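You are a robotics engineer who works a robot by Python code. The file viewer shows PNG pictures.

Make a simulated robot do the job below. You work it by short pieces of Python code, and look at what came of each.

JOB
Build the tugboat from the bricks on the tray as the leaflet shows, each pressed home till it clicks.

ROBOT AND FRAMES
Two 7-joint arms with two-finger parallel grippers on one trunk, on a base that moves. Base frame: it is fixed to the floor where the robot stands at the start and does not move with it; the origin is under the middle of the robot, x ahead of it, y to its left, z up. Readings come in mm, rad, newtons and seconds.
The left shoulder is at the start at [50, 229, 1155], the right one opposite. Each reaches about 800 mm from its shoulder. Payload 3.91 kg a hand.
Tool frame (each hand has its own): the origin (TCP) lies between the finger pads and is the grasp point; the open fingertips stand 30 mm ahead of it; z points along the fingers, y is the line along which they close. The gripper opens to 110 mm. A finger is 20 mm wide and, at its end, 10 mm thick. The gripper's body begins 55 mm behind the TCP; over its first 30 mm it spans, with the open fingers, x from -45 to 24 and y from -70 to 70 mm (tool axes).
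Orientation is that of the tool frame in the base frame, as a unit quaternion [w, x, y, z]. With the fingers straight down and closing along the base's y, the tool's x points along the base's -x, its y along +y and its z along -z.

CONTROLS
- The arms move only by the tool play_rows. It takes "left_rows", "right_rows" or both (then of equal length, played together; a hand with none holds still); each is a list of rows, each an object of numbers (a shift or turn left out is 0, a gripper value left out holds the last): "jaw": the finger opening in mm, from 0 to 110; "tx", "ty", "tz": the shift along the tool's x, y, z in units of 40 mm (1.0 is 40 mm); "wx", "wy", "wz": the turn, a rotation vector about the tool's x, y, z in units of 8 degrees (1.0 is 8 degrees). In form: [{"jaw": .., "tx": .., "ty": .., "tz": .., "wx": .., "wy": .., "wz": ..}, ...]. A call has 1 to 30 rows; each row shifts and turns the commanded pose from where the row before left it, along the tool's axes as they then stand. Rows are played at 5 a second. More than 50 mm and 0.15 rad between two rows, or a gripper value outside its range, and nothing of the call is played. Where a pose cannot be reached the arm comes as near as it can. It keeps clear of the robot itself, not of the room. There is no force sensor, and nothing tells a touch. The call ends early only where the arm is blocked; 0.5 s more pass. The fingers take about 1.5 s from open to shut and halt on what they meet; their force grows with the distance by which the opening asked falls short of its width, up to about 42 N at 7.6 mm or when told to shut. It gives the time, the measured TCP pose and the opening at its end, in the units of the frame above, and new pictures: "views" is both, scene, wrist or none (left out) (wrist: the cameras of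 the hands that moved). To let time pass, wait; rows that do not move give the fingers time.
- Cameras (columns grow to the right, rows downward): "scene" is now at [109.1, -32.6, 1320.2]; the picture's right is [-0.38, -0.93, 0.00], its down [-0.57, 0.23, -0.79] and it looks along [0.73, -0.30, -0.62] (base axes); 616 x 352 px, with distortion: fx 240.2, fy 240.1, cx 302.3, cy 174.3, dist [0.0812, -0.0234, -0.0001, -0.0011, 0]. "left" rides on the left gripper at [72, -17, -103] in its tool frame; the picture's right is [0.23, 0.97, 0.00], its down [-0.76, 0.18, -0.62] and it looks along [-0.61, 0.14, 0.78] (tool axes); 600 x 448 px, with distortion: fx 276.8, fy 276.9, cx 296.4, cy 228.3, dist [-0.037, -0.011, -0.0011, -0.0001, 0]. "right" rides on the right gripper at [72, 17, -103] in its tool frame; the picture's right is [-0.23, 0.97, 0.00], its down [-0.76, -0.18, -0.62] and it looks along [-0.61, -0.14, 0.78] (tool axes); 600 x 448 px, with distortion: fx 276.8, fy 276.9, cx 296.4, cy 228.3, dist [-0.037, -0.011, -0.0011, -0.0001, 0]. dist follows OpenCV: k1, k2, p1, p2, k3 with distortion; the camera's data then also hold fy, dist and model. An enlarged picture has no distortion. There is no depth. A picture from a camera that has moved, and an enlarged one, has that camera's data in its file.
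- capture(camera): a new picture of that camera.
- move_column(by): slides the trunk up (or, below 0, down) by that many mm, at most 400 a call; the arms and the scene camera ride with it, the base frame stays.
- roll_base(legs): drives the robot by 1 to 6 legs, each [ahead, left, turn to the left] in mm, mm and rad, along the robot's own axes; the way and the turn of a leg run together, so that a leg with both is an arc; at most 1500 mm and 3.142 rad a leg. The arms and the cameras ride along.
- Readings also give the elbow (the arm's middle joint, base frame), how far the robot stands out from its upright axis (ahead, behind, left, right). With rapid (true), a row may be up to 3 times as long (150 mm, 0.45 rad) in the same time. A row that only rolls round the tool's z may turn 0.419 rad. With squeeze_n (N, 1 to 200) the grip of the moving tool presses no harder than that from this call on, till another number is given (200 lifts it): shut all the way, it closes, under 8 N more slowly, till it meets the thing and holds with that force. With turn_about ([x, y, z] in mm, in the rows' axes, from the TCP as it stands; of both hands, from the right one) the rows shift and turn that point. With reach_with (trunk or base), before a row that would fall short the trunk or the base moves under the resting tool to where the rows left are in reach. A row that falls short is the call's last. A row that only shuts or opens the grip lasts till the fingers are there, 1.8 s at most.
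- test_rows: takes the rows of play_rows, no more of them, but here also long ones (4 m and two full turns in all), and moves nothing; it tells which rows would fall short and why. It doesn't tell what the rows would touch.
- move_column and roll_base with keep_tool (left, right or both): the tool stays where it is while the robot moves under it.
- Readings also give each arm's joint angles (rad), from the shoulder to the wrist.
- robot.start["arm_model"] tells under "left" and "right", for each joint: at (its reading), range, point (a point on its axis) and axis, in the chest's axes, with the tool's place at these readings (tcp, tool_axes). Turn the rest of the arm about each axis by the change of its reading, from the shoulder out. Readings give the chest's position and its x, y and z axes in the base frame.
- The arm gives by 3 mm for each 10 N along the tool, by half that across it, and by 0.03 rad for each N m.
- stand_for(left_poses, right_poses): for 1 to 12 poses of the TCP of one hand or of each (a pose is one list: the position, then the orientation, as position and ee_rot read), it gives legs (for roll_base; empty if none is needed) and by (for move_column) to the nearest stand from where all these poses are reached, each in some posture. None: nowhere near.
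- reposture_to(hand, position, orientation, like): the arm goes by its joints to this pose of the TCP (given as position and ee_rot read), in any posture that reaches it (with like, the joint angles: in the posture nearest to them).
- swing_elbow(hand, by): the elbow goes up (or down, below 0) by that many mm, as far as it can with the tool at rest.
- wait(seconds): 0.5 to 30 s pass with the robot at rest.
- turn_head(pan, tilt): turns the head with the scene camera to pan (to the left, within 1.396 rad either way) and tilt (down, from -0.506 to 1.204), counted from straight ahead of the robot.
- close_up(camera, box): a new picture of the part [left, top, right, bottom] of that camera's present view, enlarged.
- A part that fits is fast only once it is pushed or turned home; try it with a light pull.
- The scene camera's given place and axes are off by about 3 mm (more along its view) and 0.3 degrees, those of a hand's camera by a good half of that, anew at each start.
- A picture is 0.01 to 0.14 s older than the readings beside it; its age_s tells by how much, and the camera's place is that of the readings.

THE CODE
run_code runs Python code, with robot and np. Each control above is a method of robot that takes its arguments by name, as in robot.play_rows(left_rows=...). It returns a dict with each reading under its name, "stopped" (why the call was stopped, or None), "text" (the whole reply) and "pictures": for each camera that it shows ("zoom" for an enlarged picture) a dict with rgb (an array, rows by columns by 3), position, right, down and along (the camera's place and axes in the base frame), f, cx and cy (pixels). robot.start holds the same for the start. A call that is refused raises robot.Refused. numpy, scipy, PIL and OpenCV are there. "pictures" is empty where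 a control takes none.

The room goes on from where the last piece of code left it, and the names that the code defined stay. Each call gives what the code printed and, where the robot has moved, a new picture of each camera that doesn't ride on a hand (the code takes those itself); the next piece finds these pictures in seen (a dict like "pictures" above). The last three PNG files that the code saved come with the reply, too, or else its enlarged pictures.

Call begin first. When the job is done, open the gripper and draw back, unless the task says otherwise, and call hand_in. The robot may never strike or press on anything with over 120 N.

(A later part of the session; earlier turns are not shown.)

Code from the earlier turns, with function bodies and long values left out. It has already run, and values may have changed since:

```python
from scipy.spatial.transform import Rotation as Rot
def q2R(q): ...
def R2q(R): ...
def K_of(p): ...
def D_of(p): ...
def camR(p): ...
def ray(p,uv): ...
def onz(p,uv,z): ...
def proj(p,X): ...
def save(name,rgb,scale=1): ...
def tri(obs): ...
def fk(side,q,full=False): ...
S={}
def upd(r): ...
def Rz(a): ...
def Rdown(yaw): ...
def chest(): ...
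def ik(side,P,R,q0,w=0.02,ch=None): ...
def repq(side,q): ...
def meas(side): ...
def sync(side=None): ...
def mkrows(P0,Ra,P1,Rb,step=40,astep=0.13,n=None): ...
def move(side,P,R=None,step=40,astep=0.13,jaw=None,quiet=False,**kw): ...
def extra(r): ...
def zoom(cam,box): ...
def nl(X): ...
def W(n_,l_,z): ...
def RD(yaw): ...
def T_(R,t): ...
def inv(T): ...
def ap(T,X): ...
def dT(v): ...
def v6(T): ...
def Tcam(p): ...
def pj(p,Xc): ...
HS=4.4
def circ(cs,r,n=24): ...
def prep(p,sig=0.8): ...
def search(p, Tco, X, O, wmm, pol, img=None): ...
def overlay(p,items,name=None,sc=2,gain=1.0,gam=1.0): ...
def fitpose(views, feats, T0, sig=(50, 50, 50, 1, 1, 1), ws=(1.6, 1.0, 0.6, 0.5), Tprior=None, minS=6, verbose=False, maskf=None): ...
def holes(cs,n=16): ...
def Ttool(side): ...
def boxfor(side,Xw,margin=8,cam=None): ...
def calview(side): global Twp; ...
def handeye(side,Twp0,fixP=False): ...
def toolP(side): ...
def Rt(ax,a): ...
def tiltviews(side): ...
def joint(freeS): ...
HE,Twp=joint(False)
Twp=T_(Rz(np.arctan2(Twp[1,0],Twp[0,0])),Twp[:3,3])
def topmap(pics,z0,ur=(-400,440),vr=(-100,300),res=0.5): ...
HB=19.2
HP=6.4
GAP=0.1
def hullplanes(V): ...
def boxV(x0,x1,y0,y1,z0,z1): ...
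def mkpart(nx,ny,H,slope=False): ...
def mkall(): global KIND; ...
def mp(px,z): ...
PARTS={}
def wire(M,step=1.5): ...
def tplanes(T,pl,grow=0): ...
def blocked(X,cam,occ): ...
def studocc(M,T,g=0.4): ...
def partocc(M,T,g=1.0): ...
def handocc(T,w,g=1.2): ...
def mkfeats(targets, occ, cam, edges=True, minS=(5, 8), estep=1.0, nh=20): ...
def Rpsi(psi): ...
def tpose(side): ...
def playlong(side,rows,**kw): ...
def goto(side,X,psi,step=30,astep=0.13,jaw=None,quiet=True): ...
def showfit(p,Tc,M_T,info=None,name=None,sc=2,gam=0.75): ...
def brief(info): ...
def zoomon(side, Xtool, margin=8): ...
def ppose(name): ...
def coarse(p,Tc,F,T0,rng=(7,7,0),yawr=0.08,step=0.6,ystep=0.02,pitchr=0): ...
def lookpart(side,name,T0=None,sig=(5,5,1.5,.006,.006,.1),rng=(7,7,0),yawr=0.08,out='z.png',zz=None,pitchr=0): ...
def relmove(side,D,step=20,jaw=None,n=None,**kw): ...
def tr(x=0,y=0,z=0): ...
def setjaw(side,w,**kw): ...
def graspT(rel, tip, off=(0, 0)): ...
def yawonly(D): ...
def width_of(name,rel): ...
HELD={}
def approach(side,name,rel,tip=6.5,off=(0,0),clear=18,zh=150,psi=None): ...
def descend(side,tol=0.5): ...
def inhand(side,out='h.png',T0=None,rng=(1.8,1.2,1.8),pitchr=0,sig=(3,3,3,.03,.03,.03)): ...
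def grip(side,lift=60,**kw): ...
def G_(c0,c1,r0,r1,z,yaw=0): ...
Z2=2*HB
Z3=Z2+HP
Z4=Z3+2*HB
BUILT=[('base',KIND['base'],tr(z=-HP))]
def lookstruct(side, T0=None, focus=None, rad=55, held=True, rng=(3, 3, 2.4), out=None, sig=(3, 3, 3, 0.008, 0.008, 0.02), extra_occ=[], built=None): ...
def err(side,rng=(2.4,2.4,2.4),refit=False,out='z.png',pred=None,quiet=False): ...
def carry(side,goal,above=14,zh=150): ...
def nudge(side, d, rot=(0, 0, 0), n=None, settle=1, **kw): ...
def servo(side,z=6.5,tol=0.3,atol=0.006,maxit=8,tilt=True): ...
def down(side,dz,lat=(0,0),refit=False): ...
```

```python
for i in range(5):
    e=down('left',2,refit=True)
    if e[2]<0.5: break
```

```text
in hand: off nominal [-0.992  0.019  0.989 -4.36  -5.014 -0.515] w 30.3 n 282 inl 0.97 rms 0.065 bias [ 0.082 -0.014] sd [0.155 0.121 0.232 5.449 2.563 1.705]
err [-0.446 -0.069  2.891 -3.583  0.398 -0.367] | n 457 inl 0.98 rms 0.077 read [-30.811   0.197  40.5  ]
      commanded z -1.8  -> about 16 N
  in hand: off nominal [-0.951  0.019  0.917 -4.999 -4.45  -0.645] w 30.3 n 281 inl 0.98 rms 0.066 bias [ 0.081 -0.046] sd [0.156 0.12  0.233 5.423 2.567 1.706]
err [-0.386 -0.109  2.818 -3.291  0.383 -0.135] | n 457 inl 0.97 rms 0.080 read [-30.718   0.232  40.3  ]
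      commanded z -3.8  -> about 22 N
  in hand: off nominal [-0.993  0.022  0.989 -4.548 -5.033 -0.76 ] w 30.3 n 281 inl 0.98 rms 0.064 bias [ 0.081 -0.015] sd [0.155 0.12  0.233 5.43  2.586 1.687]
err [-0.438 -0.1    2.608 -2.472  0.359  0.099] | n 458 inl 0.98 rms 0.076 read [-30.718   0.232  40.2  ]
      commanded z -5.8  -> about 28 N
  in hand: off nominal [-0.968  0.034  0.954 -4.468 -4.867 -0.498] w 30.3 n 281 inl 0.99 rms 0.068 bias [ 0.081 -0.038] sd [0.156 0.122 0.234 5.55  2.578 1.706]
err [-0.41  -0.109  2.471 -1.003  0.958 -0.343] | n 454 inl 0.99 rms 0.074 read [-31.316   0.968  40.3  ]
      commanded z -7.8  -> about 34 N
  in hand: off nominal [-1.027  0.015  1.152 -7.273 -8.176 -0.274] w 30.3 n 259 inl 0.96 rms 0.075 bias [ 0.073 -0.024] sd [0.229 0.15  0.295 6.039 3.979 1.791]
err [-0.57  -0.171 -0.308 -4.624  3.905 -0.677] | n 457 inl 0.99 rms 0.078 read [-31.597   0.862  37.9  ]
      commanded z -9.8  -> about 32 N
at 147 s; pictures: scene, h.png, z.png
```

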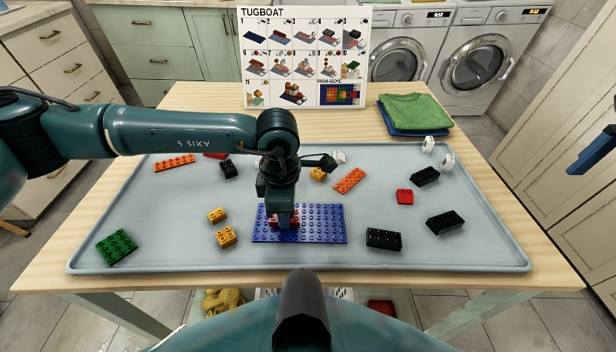

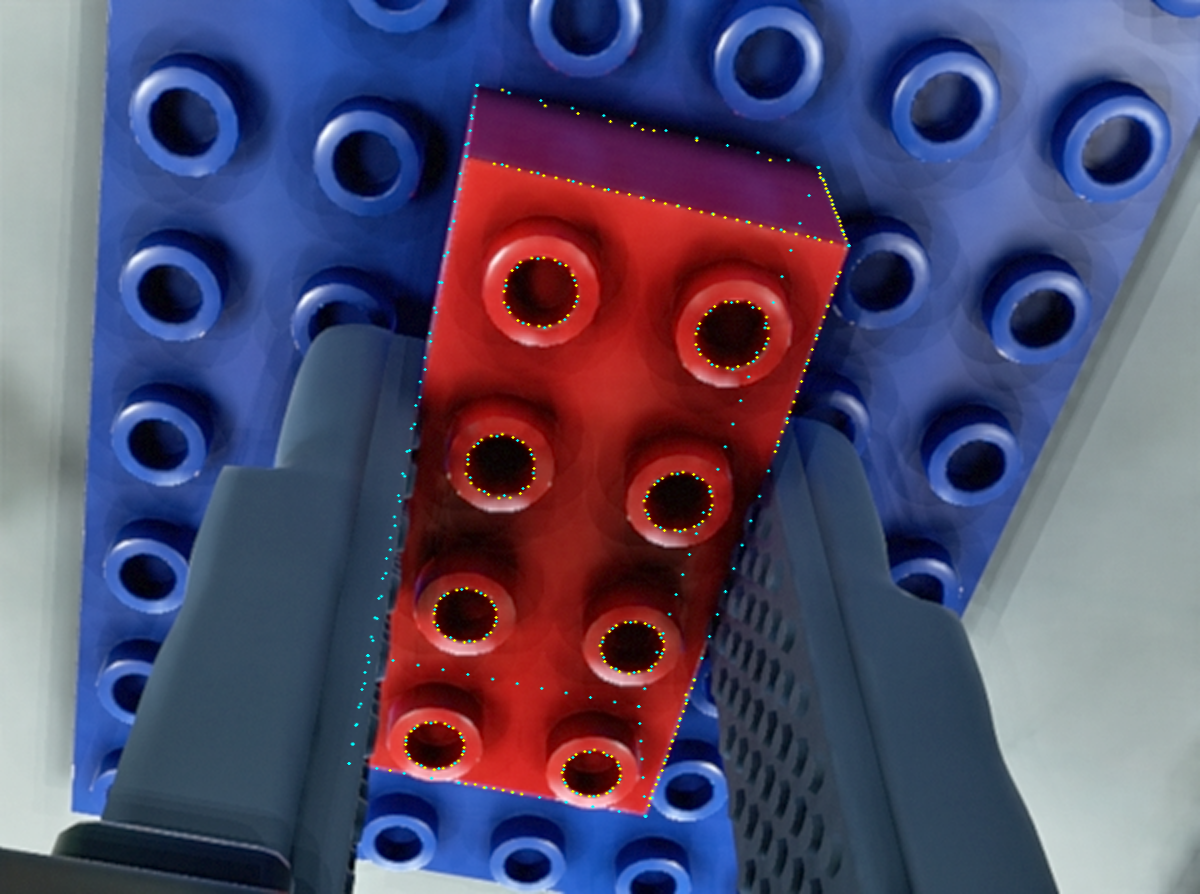

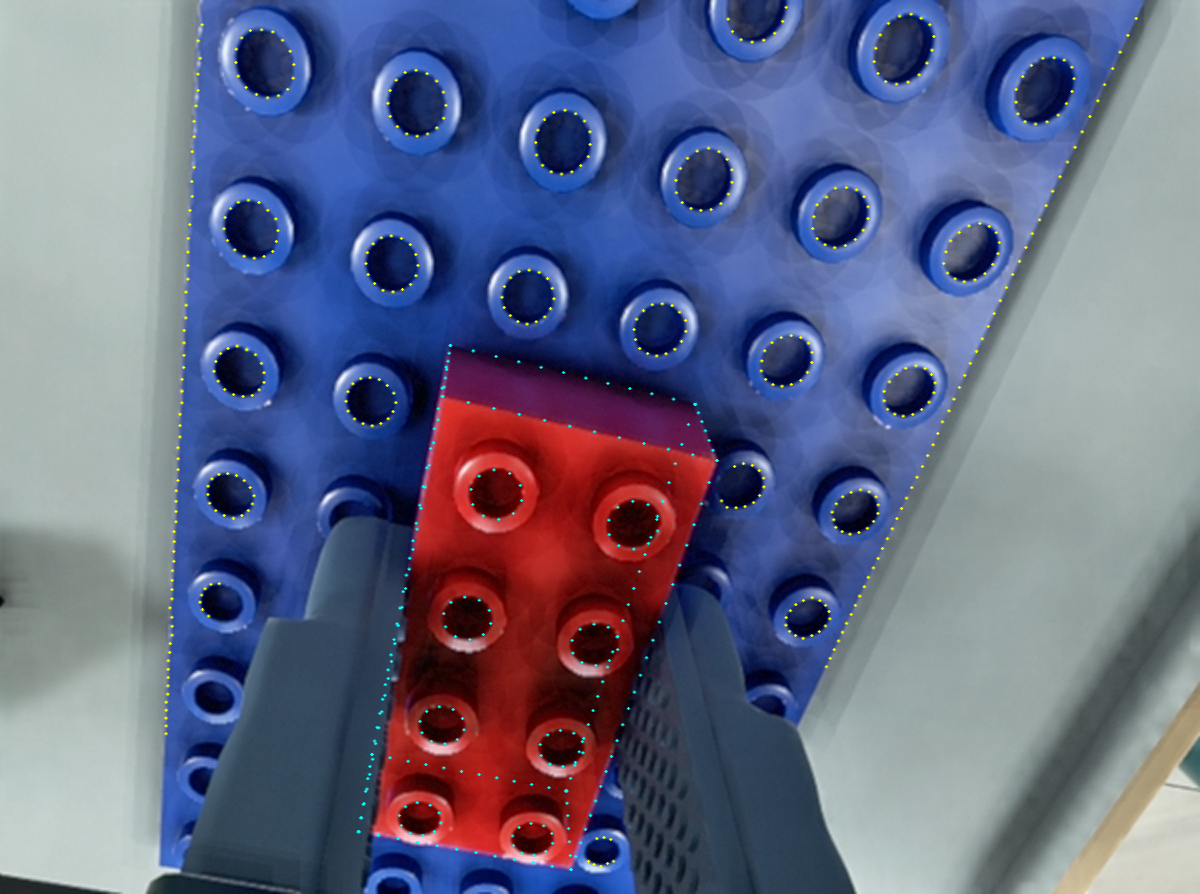

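```python
def release(side,open_by=10,up=25,add=True):
    h=HELD[side]; nudge(side,[0,0,h['e'][2]-h['cz']-1.0]); setjaw(side,min(110,S[side+'_width']+1.5+open_by))
    relmove(side,tr(z=-up),step=10); playlong(side,[dict(tx=0)]); name=h['name']; PARTS[name]['state']='built'; PARTS[name]['goal']=h['goal']; PARTS[name]['Tw']=Twp@h['goal']
    if add: BUILT.append((name,KIND[PARTS[name]['kind']],h['goal']))
    HELD[side+'_last']=HELD.pop(side)
def check(side,name,out='h.png',rad=75):
    global Twp
    d=PARTS[name]; M=KIND[d['kind']]; g=d['goal']; others=[b for b in BUILT if b[0]!=name]
    Ts,i1=lookstruct(side,focus=g[:3,3],rad=rad,held=False,built=others,extra_occ=partocc(M,g,1.5),out='z.png')
    T0=Ts@g; zz=zoomon(side,ap(T0,np.vstack([M['V'],M['st']])),14); T=T0
    def mk(T):
        Ti=inv(T); occ=handocc(Ti,S[side+'_width'])
        for n_,M2,T2 in others:
            if T2[2,3]+M2['H']>g[2,3]+0.5: occ+=partocc(M2,Ti@Ts@T2,0.6)
            elif abs(T2[2,3]+M2['H']-g[2,3])<0.5: occ+=[o for o,s_ in zip(studocc(M2,Ti@Ts@T2,0.6),ap(inv(g)@T2,M2['st'])) if abs(s_[0])>M['nx']*8 or abs(s_[1])>M['ny']*8]
        return mkfeats([(M,np.eye(4))],occ,ap(Ti,HE[side][:3,3]))
    T=coarse(zz,inv(HE[side]),mk(T0),T0@tr(z=1.5),(0.6,0.6,3),0,step=0.3); T1=T
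    for w_ in ((1.0,0.7),(0.5,0.45)): T,info=fitpose([(zz,inv(HE[side]))],mk(T),T,sig=(.6,.6,3,.03,.03,.02),ws=w_,Tprior=T1)
    E=inv(Ts)@T; e=np.r_[E[:3,3]-g[:3,3],Rot.from_matrix(E[:3,:3]@g[:3,:3].T).as_rotvec()]
    showfit(zz,inv(HE[side]),[(M,T0)],info,out); print('check',name,e*[1,1,1,1e3,1e3,1e3],brief(info)); print('   plate moved',v6(inv(Twp)@Ttool(side)@Ts)*[1,1,1,1e3,1e3,1e3])
    return e,Ts,zz,i1['p']
release('left'); out=check('left','redA')
```

```text
check redA [-0.542 -0.241 -0.556 -6.435  6.25  -0.002] n 294 inl 0.96 rms 0.077 bias [ 0.074 -0.014] sd [0.199 0.14  0.309 6.055 3.883 1.648]
   plate moved [ 0.004  1.509  0.489 -1.318  0.233 -0.698]
at 150 s; pictures: scene, z.png, h.png
```

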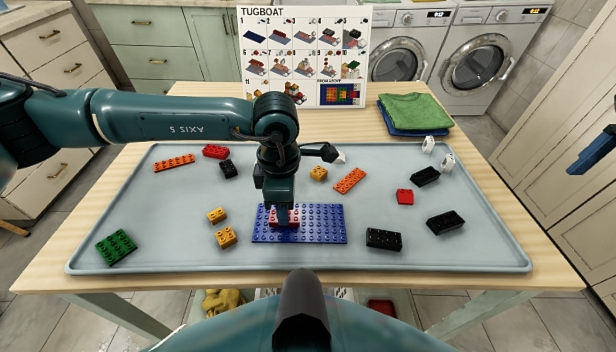

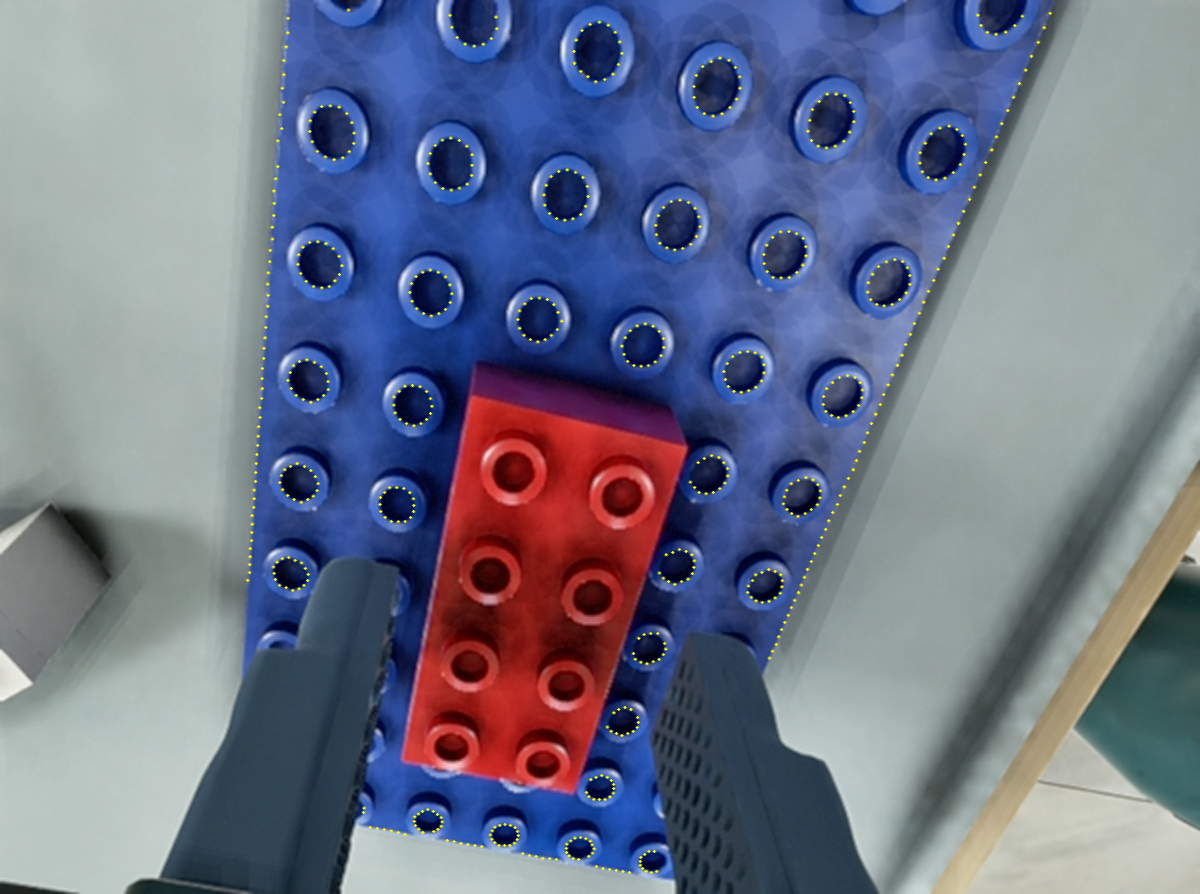

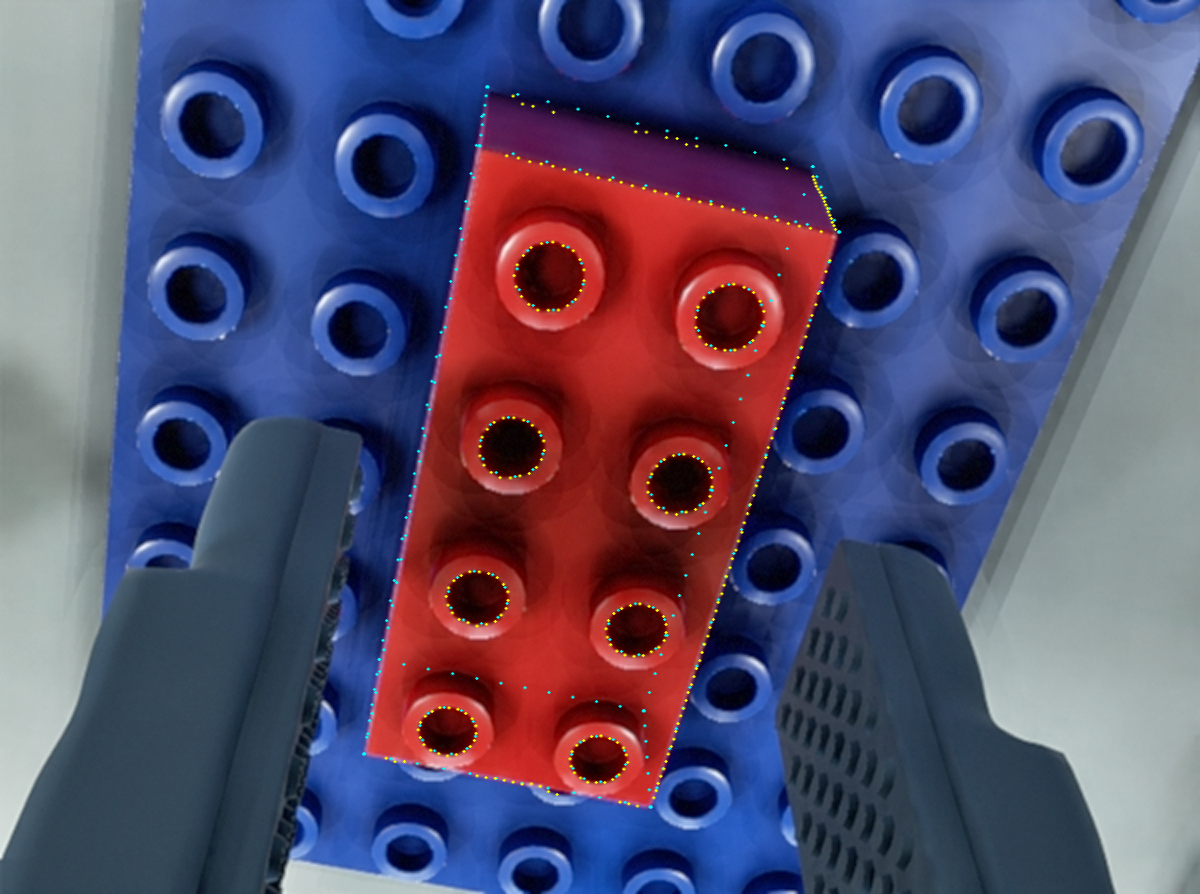

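```python
e,Ts,zz,zp=out
g=PARTS['redA']['goal']; side='left'
base=(HS,GAP)
for HS,GAP in [(4.4,0.1),(4.4,0.2),(4.4,0.3),(4.0,0.2),(4.2,0.2),(4.6,0.2),(4.8,0.2)]:
    mkall(); M=KIND['b24']; B=KIND['base']
    Ti=inv(Ts); F=mkfeats([(B,tr(z=-HP))],handocc(Ti,S['left_width'])+partocc(M,g,1.5),ap(Ti,HE[side][:3,3]))
    Ts2,i1=fitpose([(zp,inv(HE[side])),(zz,inv(HE[side]))],F,Ts@tr(z=4.4-HS),ws=(.6,.5))
    T0=Ts2@g; Ti=inv(T0); F=mkfeats([(M,np.eye(4))],handocc(Ti,S['left_width']),ap(Ti,HE[side][:3,3]))
    k=F[1]['X'][:,2]>18.5; F[1]={**F[1],'X':F[1]['X'][k],'O':F[1]['O'][k],'G':F[1]['G'][k]}
    T,i2=fitpose([(zz,inv(HE[side]))],F,T0,ws=(.6,.5,.5))
    print(HS,GAP,'plate rms %.3f'%i1['rms'],i1['bias'],'brick rms %.3f'%i2['rms'],i2['bias'],v6(inv(g)@inv(Ts2)@T)*[-1,-1,1,-1e3,-1e3,1e3])
HS,GAP=base; mkall()
```

```text
4.4 0.1 plate rms 0.094 [ 0.076 -0.177] brick rms 0.068 [ 0.072 -0.038] [-0.249 -0.206 -0.252 -7.904  1.013  0.447]
4.4 0.2 plate rms 0.090 [ 0.076 -0.087] brick rms 0.073 [0.07  0.033] [-0.18  -0.218 -0.151 -8.837  0.426  0.593]
4.4 0.3 plate rms 0.088 [0.076 0.001] brick rms 0.071 [0.068 0.105] [ -0.104  -0.247  -0.042 -10.458  -0.328   0.755]
4.0 0.2 plate rms 0.093 [ 0.075 -0.22 ] brick rms 0.056 [ 0.062 -0.018] [ 0.262  0.007  0.354 -2.93  -5.47   1.31 ]
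4.2 0.2 plate rms 0.091 [ 0.075 -0.154] brick rms 0.060 [0.066 0.003] [ 0.062 -0.111  0.125 -6.319 -2.877  0.955]
4.6 0.2 plate rms 0.094 [ 0.077 -0.023] brick rms 0.088 [0.071 0.058] [ -0.406  -0.344  -0.403 -12.3     3.569   0.204]
4.8 0.2 plate rms 0.100 [0.077 0.04 ] brick rms 0.103 [0.069 0.082] [ -0.622  -0.484  -0.628 -16.508   7.006  -0.291]
at 150 s; pictures: none, as the robot has not moved
```

```python
HS=4.15;GAP=0.2;RH=2.97; mkall(); Twp=Twp@tr(z=0.25)
BUILT=[(n_,KIND['base'] if n_=='base' else KIND[PARTS[n_]['kind']],T) for n_,M,T in BUILT]
for k,d in PARTS.items():
    if d['state']=='tray': d['Tw']=Twp@tr(0,-3,0)@inv(Twp)@d['Tw']
def wide(side,name='w.png',box=(100,0,500,300)): save(name,zoom(side,box)['rgb'],2)
approach('left','redB',0,clear=14); wide('left')
```

```text
left at [-234.37  223.33   66.25] psi -15.7 w 45.0 q [1.513, 0.428, -1.567, 0.841, -1.597, 1.518, -1.445]
look n 313 inl 0.99 rms 0.065 bias [-0.007 -0.151] sd [0.139 0.095 0.271 4.187 2.478 1.502] [-235.858  219.27    -6.827    0.005    0.001   -0.265]
at 155 s; pictures: scene, z.png, w.png
```

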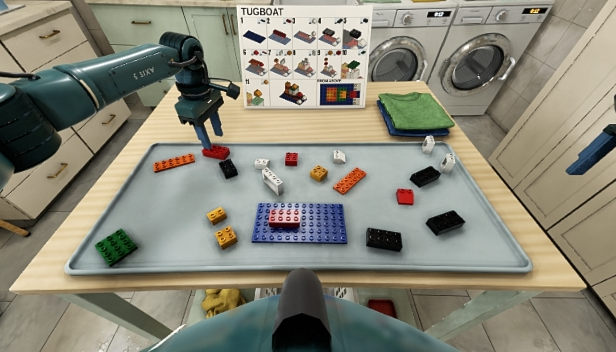

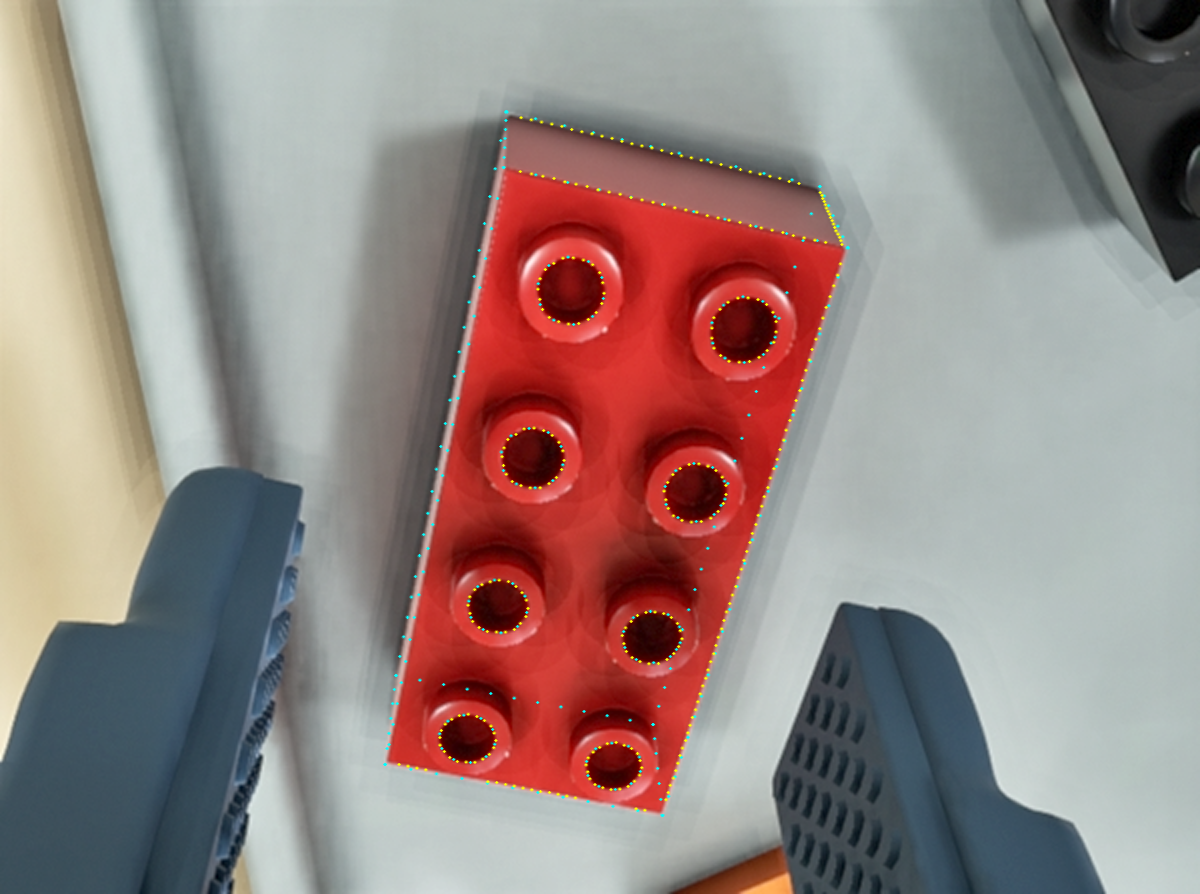

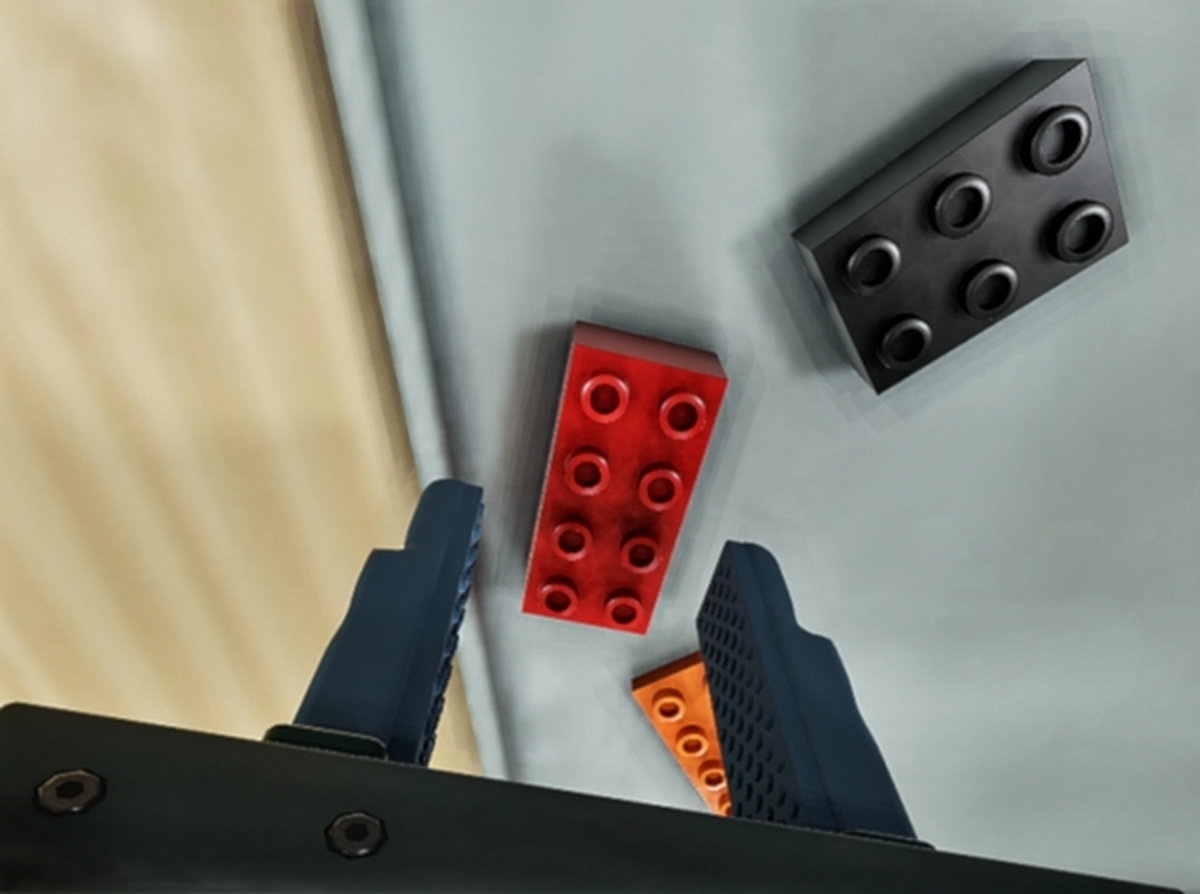

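```python
def descend(side,tol=0.6,ztol=0.8):
    h=HELD[side]; name=h['name']; G=h['G']; T=h['T']; D=yawonly(T@inv(G)); dz=D[2,3]
    D1=D.copy(); D1[2,3]=8; relmove(side,D1); playlong(side,[dict(tx=0)]); T=inv(D1)@T
    T,info=lookpart(side,name,T0=T,rng=(2.5,2.5,1.8),yawr=0.02,sig=(3,3,3,.006,.006,.05)); D=yawonly(T@inv(G)); print('  above',v6(D)[[0,1,2,5]])
    D1=D.copy(); D1[2,3]=0; relmove(side,D1); relmove(side,tr(z=D[2,3]-2.5),step=8); playlong(side,[dict(tx=0)]); T=inv(D1@tr(z=D[2,3]-2.5))@T
    for it in range(6):
        T,info=lookpart(side,name,T0=T,rng=(2.5,2.5,1.8),yawr=0.02,sig=(3,3,3,.006,.006,.05)); D=yawonly(T@inv(G)); e=v6(D); print('  low',e[[0,1,2,5]],'inl %.2f'%info['inl'])
        if abs(e[0])<1 and abs(e[1])<tol and abs(e[2])<ztol and abs(e[5])<0.015: break
        if it==5: break
        D=dT(e*0.75); relmove(side,D); playlong(side,[dict(tx=0)]); T=inv(D)@T
    h['T']=T; PARTS[name]['Tw']=Ttool(side)@T
setjaw('left',41); descend('left'); grip('left')
carry('left',G_(6,9,2,3,0,0))
```

```text
above [ 0.099 -0.483 28.181  0.   ]
  low [-0.231 -0.511  0.958  0.001] inl 0.98
  low [-0.028  0.448  0.993  0.001] inl 0.98
  low [-0.009  0.45  -0.018  0.001] inl 0.98
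  in hand: off nominal [-1.027  0.165  0.038  9.501 -4.808 -2.853] w 30.4 n 271 inl 0.99 rms 0.079 bias [-0.002 -0.053] sd [0.172 0.128 0.241 5.764 2.921 1.715]
  in hand: off nominal [-1.032  0.127  0.062  6.578 -6.115 -2.694] w 30.4 n 269 inl 0.99 rms 0.067 bias [-0.002 -0.058] sd [0.168 0.126 0.235 5.638 2.903 1.684]
left at [34.239  0.628 50.65 ] psi -0.4 w 30.4 q [1.515, 0.188, -1.669, 1.693, -1.642, 1.473, -0.08]
  in hand: off nominal [-1.158 -0.02   0.087 -2.198 -2.031 -3.998] w 30.4 n 270 inl 1.00 rms 0.058 bias [0.003 0.04 ] sd [0.167 0.12  0.231 5.515 2.831 1.678]
err [ 0.626 -0.056 14.018  3.892  4.392 -2.159] | n 417 inl 0.94 rms 0.097 read [34.017  0.651 51.15 ]
at 167 s; pictures: scene, h.png, z.png
```

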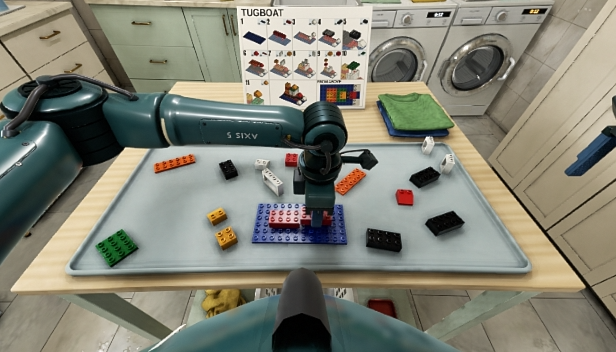

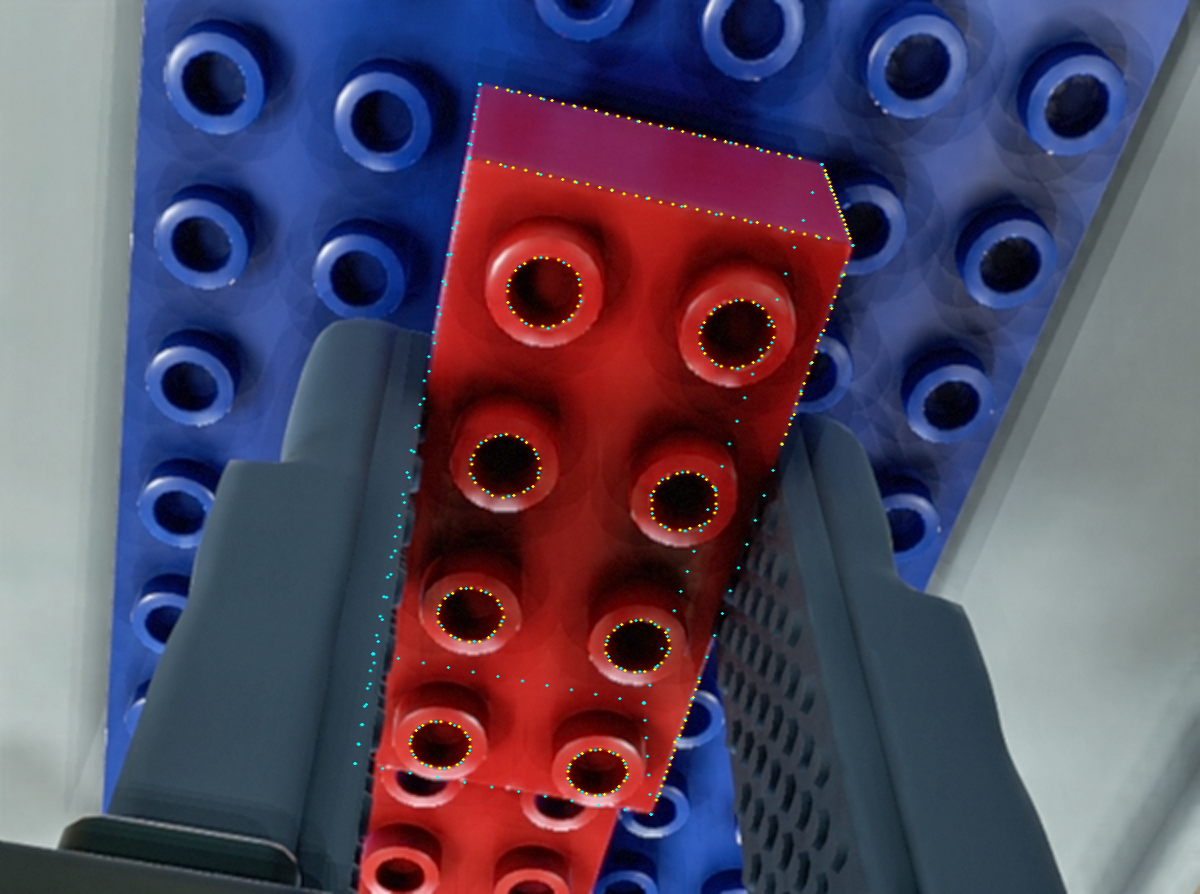

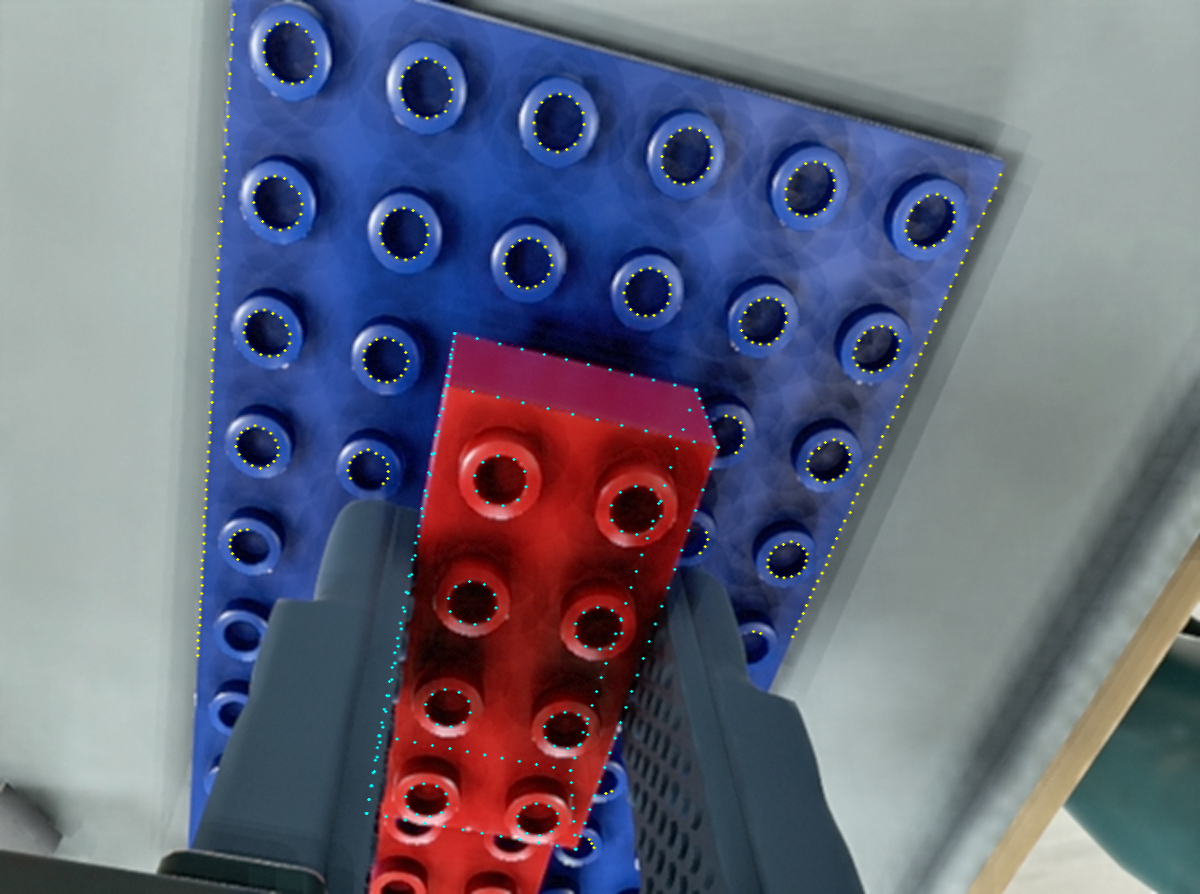

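```python
def carry(side,goal,above=14,zh=150,aside=(0,0)):
    h=HELD[side]; h['goal']=goal; Tt=goal@inv(h['T']); a=np.arctan2(Tt[1,0],Tt[0,0]); Tt[:2,3]+=aside
    mid=np.radians(50) if side=='left' else np.radians(130); psi=a+2*np.pi*np.round((mid-a)/(2*np.pi))
    X0,p0=tpose(side); zh=max(zh,Tt[2,3]+above+30)
    goto(side,[X0[0],X0[1],zh],p0); goto(side,[Tt[0,3],Tt[1,3],zh],psi); goto(side,Tt[:3,3]+[0,0,above+10],psi,step=20); goto(side,Tt[:3,3]+[0,0,above],psi,step=6,quiet=False)
    playlong(side,[dict(tx=0)]*2)
    return err(side,refit=True)
def engage(side,fmax=12):
    h=HELD[side]; e=h['e']
    for i in range(8):
        lat=-0.6*e[:2]*(abs(e[:2])>0.35) if e[2]>3.9 else (0,0)
        e=down(side,1.3,lat=lat)
        if e[2]<3.6 and (e[2]-h['cz'])>1.0: print('engaged'); return True
        if (e[2]-h['cz'])/0.3>fmax: print('NOT engaged'); return False
def press(side,fmax=55,step=3):
    h=HELD[side]
    while True:
        e=down(side,step,refit=True)
        if e[2]<0.8: print('home'); return True
        if (e[2]-h['cz'])/0.3>fmax: print('NOT home'); return False
servo('left')
if engage('left') and press('left'): print('ok')
```

```text
err [ 0.215  0.083  6.084  3.721  4.978 -1.665] | n 409 inl 0.97 rms 0.091 read [34.052  0.558 43.15 ]
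aligned
err [ 0.365  0.754  5.618  5.572  3.762 -1.847] | n 404 inl 0.96 rms 0.080 read [34.204  0.722 41.05 ]
      commanded z 4.8  -> about 3 N
err [-0.188  0.03   3.7    4.841  4.957 -0.743] | n 408 inl 0.98 rms 0.083 read [34.169  0.815 40.05 ]
      commanded z 3.5  -> about 1 N
err [-0.183  0.036  3.429  4.213  4.007 -0.054] | n 407 inl 0.98 rms 0.087 read [34.169  0.815 39.85 ]
      commanded z 2.2  -> about 4 N
engaged
  in hand: off nominal [-1.2   -0.006  0.169 -3.28  -2.615 -4.03 ] w 30.4 n 270 inl 0.99 rms 0.059 bias [0.007 0.056] sd [0.168 0.121 0.233 5.526 2.868 1.671]
err [-0.265 -0.024  3.161  4.063  5.246  0.116] | n 408 inl 0.96 rms 0.087 read [34.169  0.815 39.65 ]
      commanded z -0.8  -> about 13 N
  in hand: off nominal [-1.188 -0.011  0.156 -3.781 -2.969 -4.071] w 30.4 n 270 inl 1.00 rms 0.058 bias [0.005 0.053] sd [0.168 0.12  0.233 5.476 2.872 1.661]
err [-0.273 -0.028  2.895  4.807  5.798  0.076] | n 405 inl 0.98 rms 0.080 read [33.079  1.152 39.35 ]
      commanded z -3.8  -> about 22 N
  in hand: off nominal [-1.2    0.009  0.171 -3.13  -2.823 -3.904] w 30.4 n 270 inl 0.99 rms 0.057 bias [0.003 0.059] sd [0.168 0.12  0.232 5.495 2.857 1.655]
err [-0.258 -0.01   2.666  3.098  6.076 -0.255] | n 405 inl 0.97 rms 0.085 read [33.137  1.281 39.15 ]
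      commanded z -6.8  -> about 32 N
  in hand: off nominal [-1.19   0.031  0.19  -2.735 -3.781 -3.841] w 30.4 n 246 inl 0.99 rms 0.061 bias [0.004 0.049] sd [0.238 0.141 0.29  5.852 4.121 1.761]
err [-0.287 -0.003 -0.075  5.257  6.327 -0.011] | n 404 inl 0.97 rms 0.086 read [34.038  1.728 36.85 ]
      commanded z -9.8  -> about 32 N
home
ok
at 172 s; pictures: scene, h.png, z.png
```

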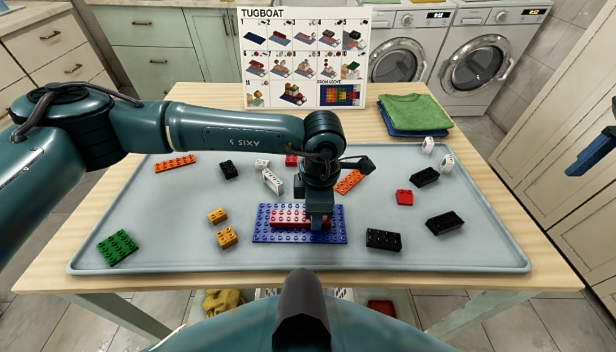

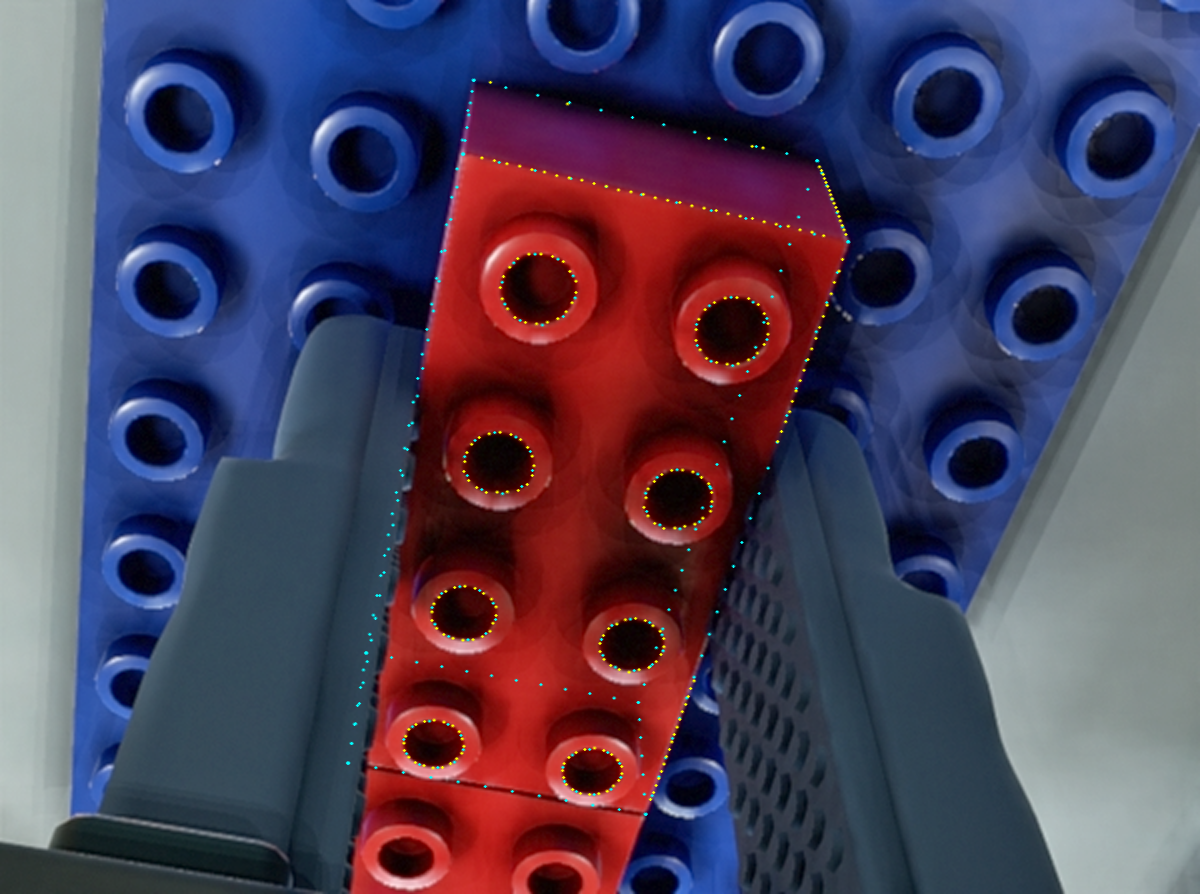

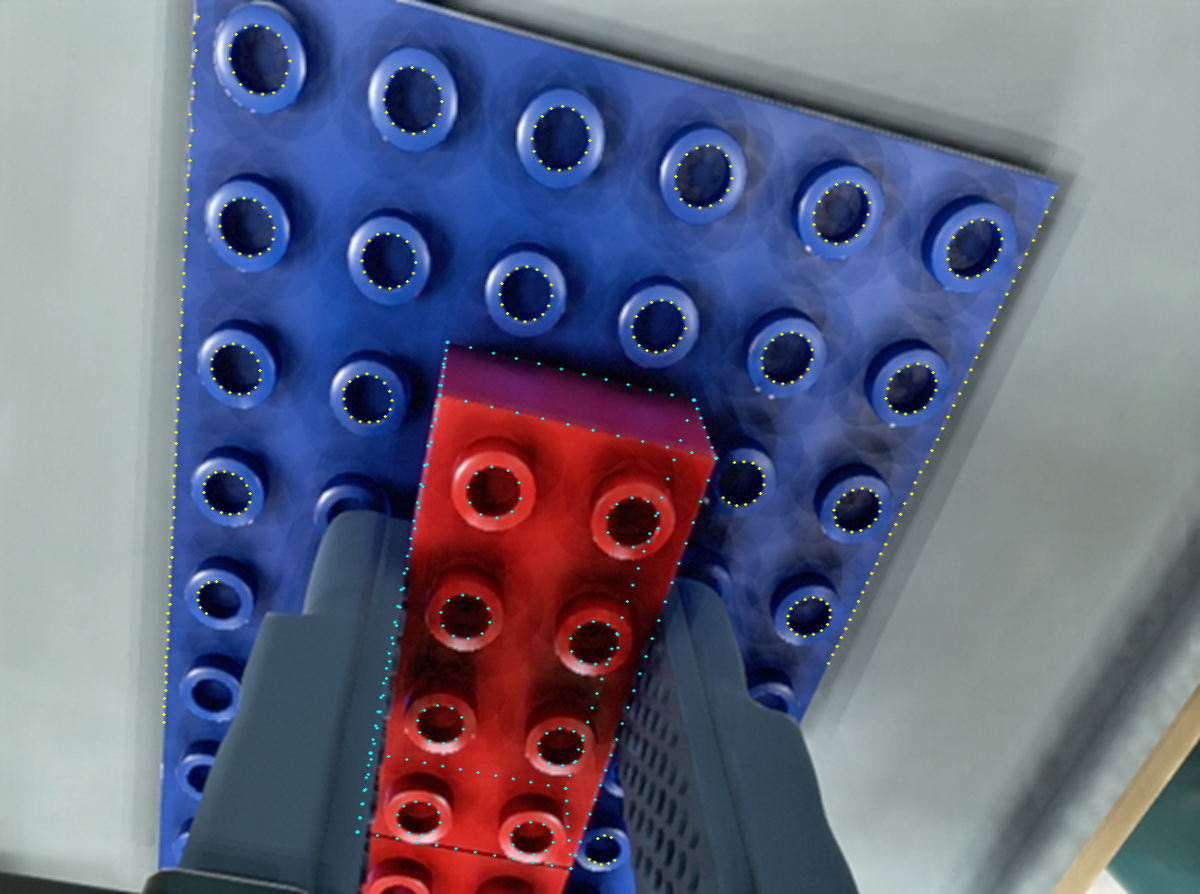

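```python
release('left'); out=check('left','redB')
approach('left','wsA',0,off=(-1.5,0)); wide('left')
```

```text
check redB [-0.424 -0.157 -0.377 -0.77   9.665 -0.491] n 276 inl 0.99 rms 0.057 bias [-0.013  0.068] sd [0.2   0.139 0.295 6.095 4.041 1.649]
   plate moved [-0.314  0.792  1.015 -4.516  1.283 -1.309]
left at [-101.836  176.47    63.05 ] psi 77.4 w 50.4 q [1.529, 0.311, -1.627, 1.105, -1.581, 1.494, 0.56]
look n 163 inl 0.79 rms 0.138 bias [0.003 0.005] sd [0.274 0.124 0.627 5.578 4.962 5.391] [-103.157  178.351   -6.802   -0.001   -0.002    1.385]
at 179 s; pictures: scene, h.png, z.png, w.png
```

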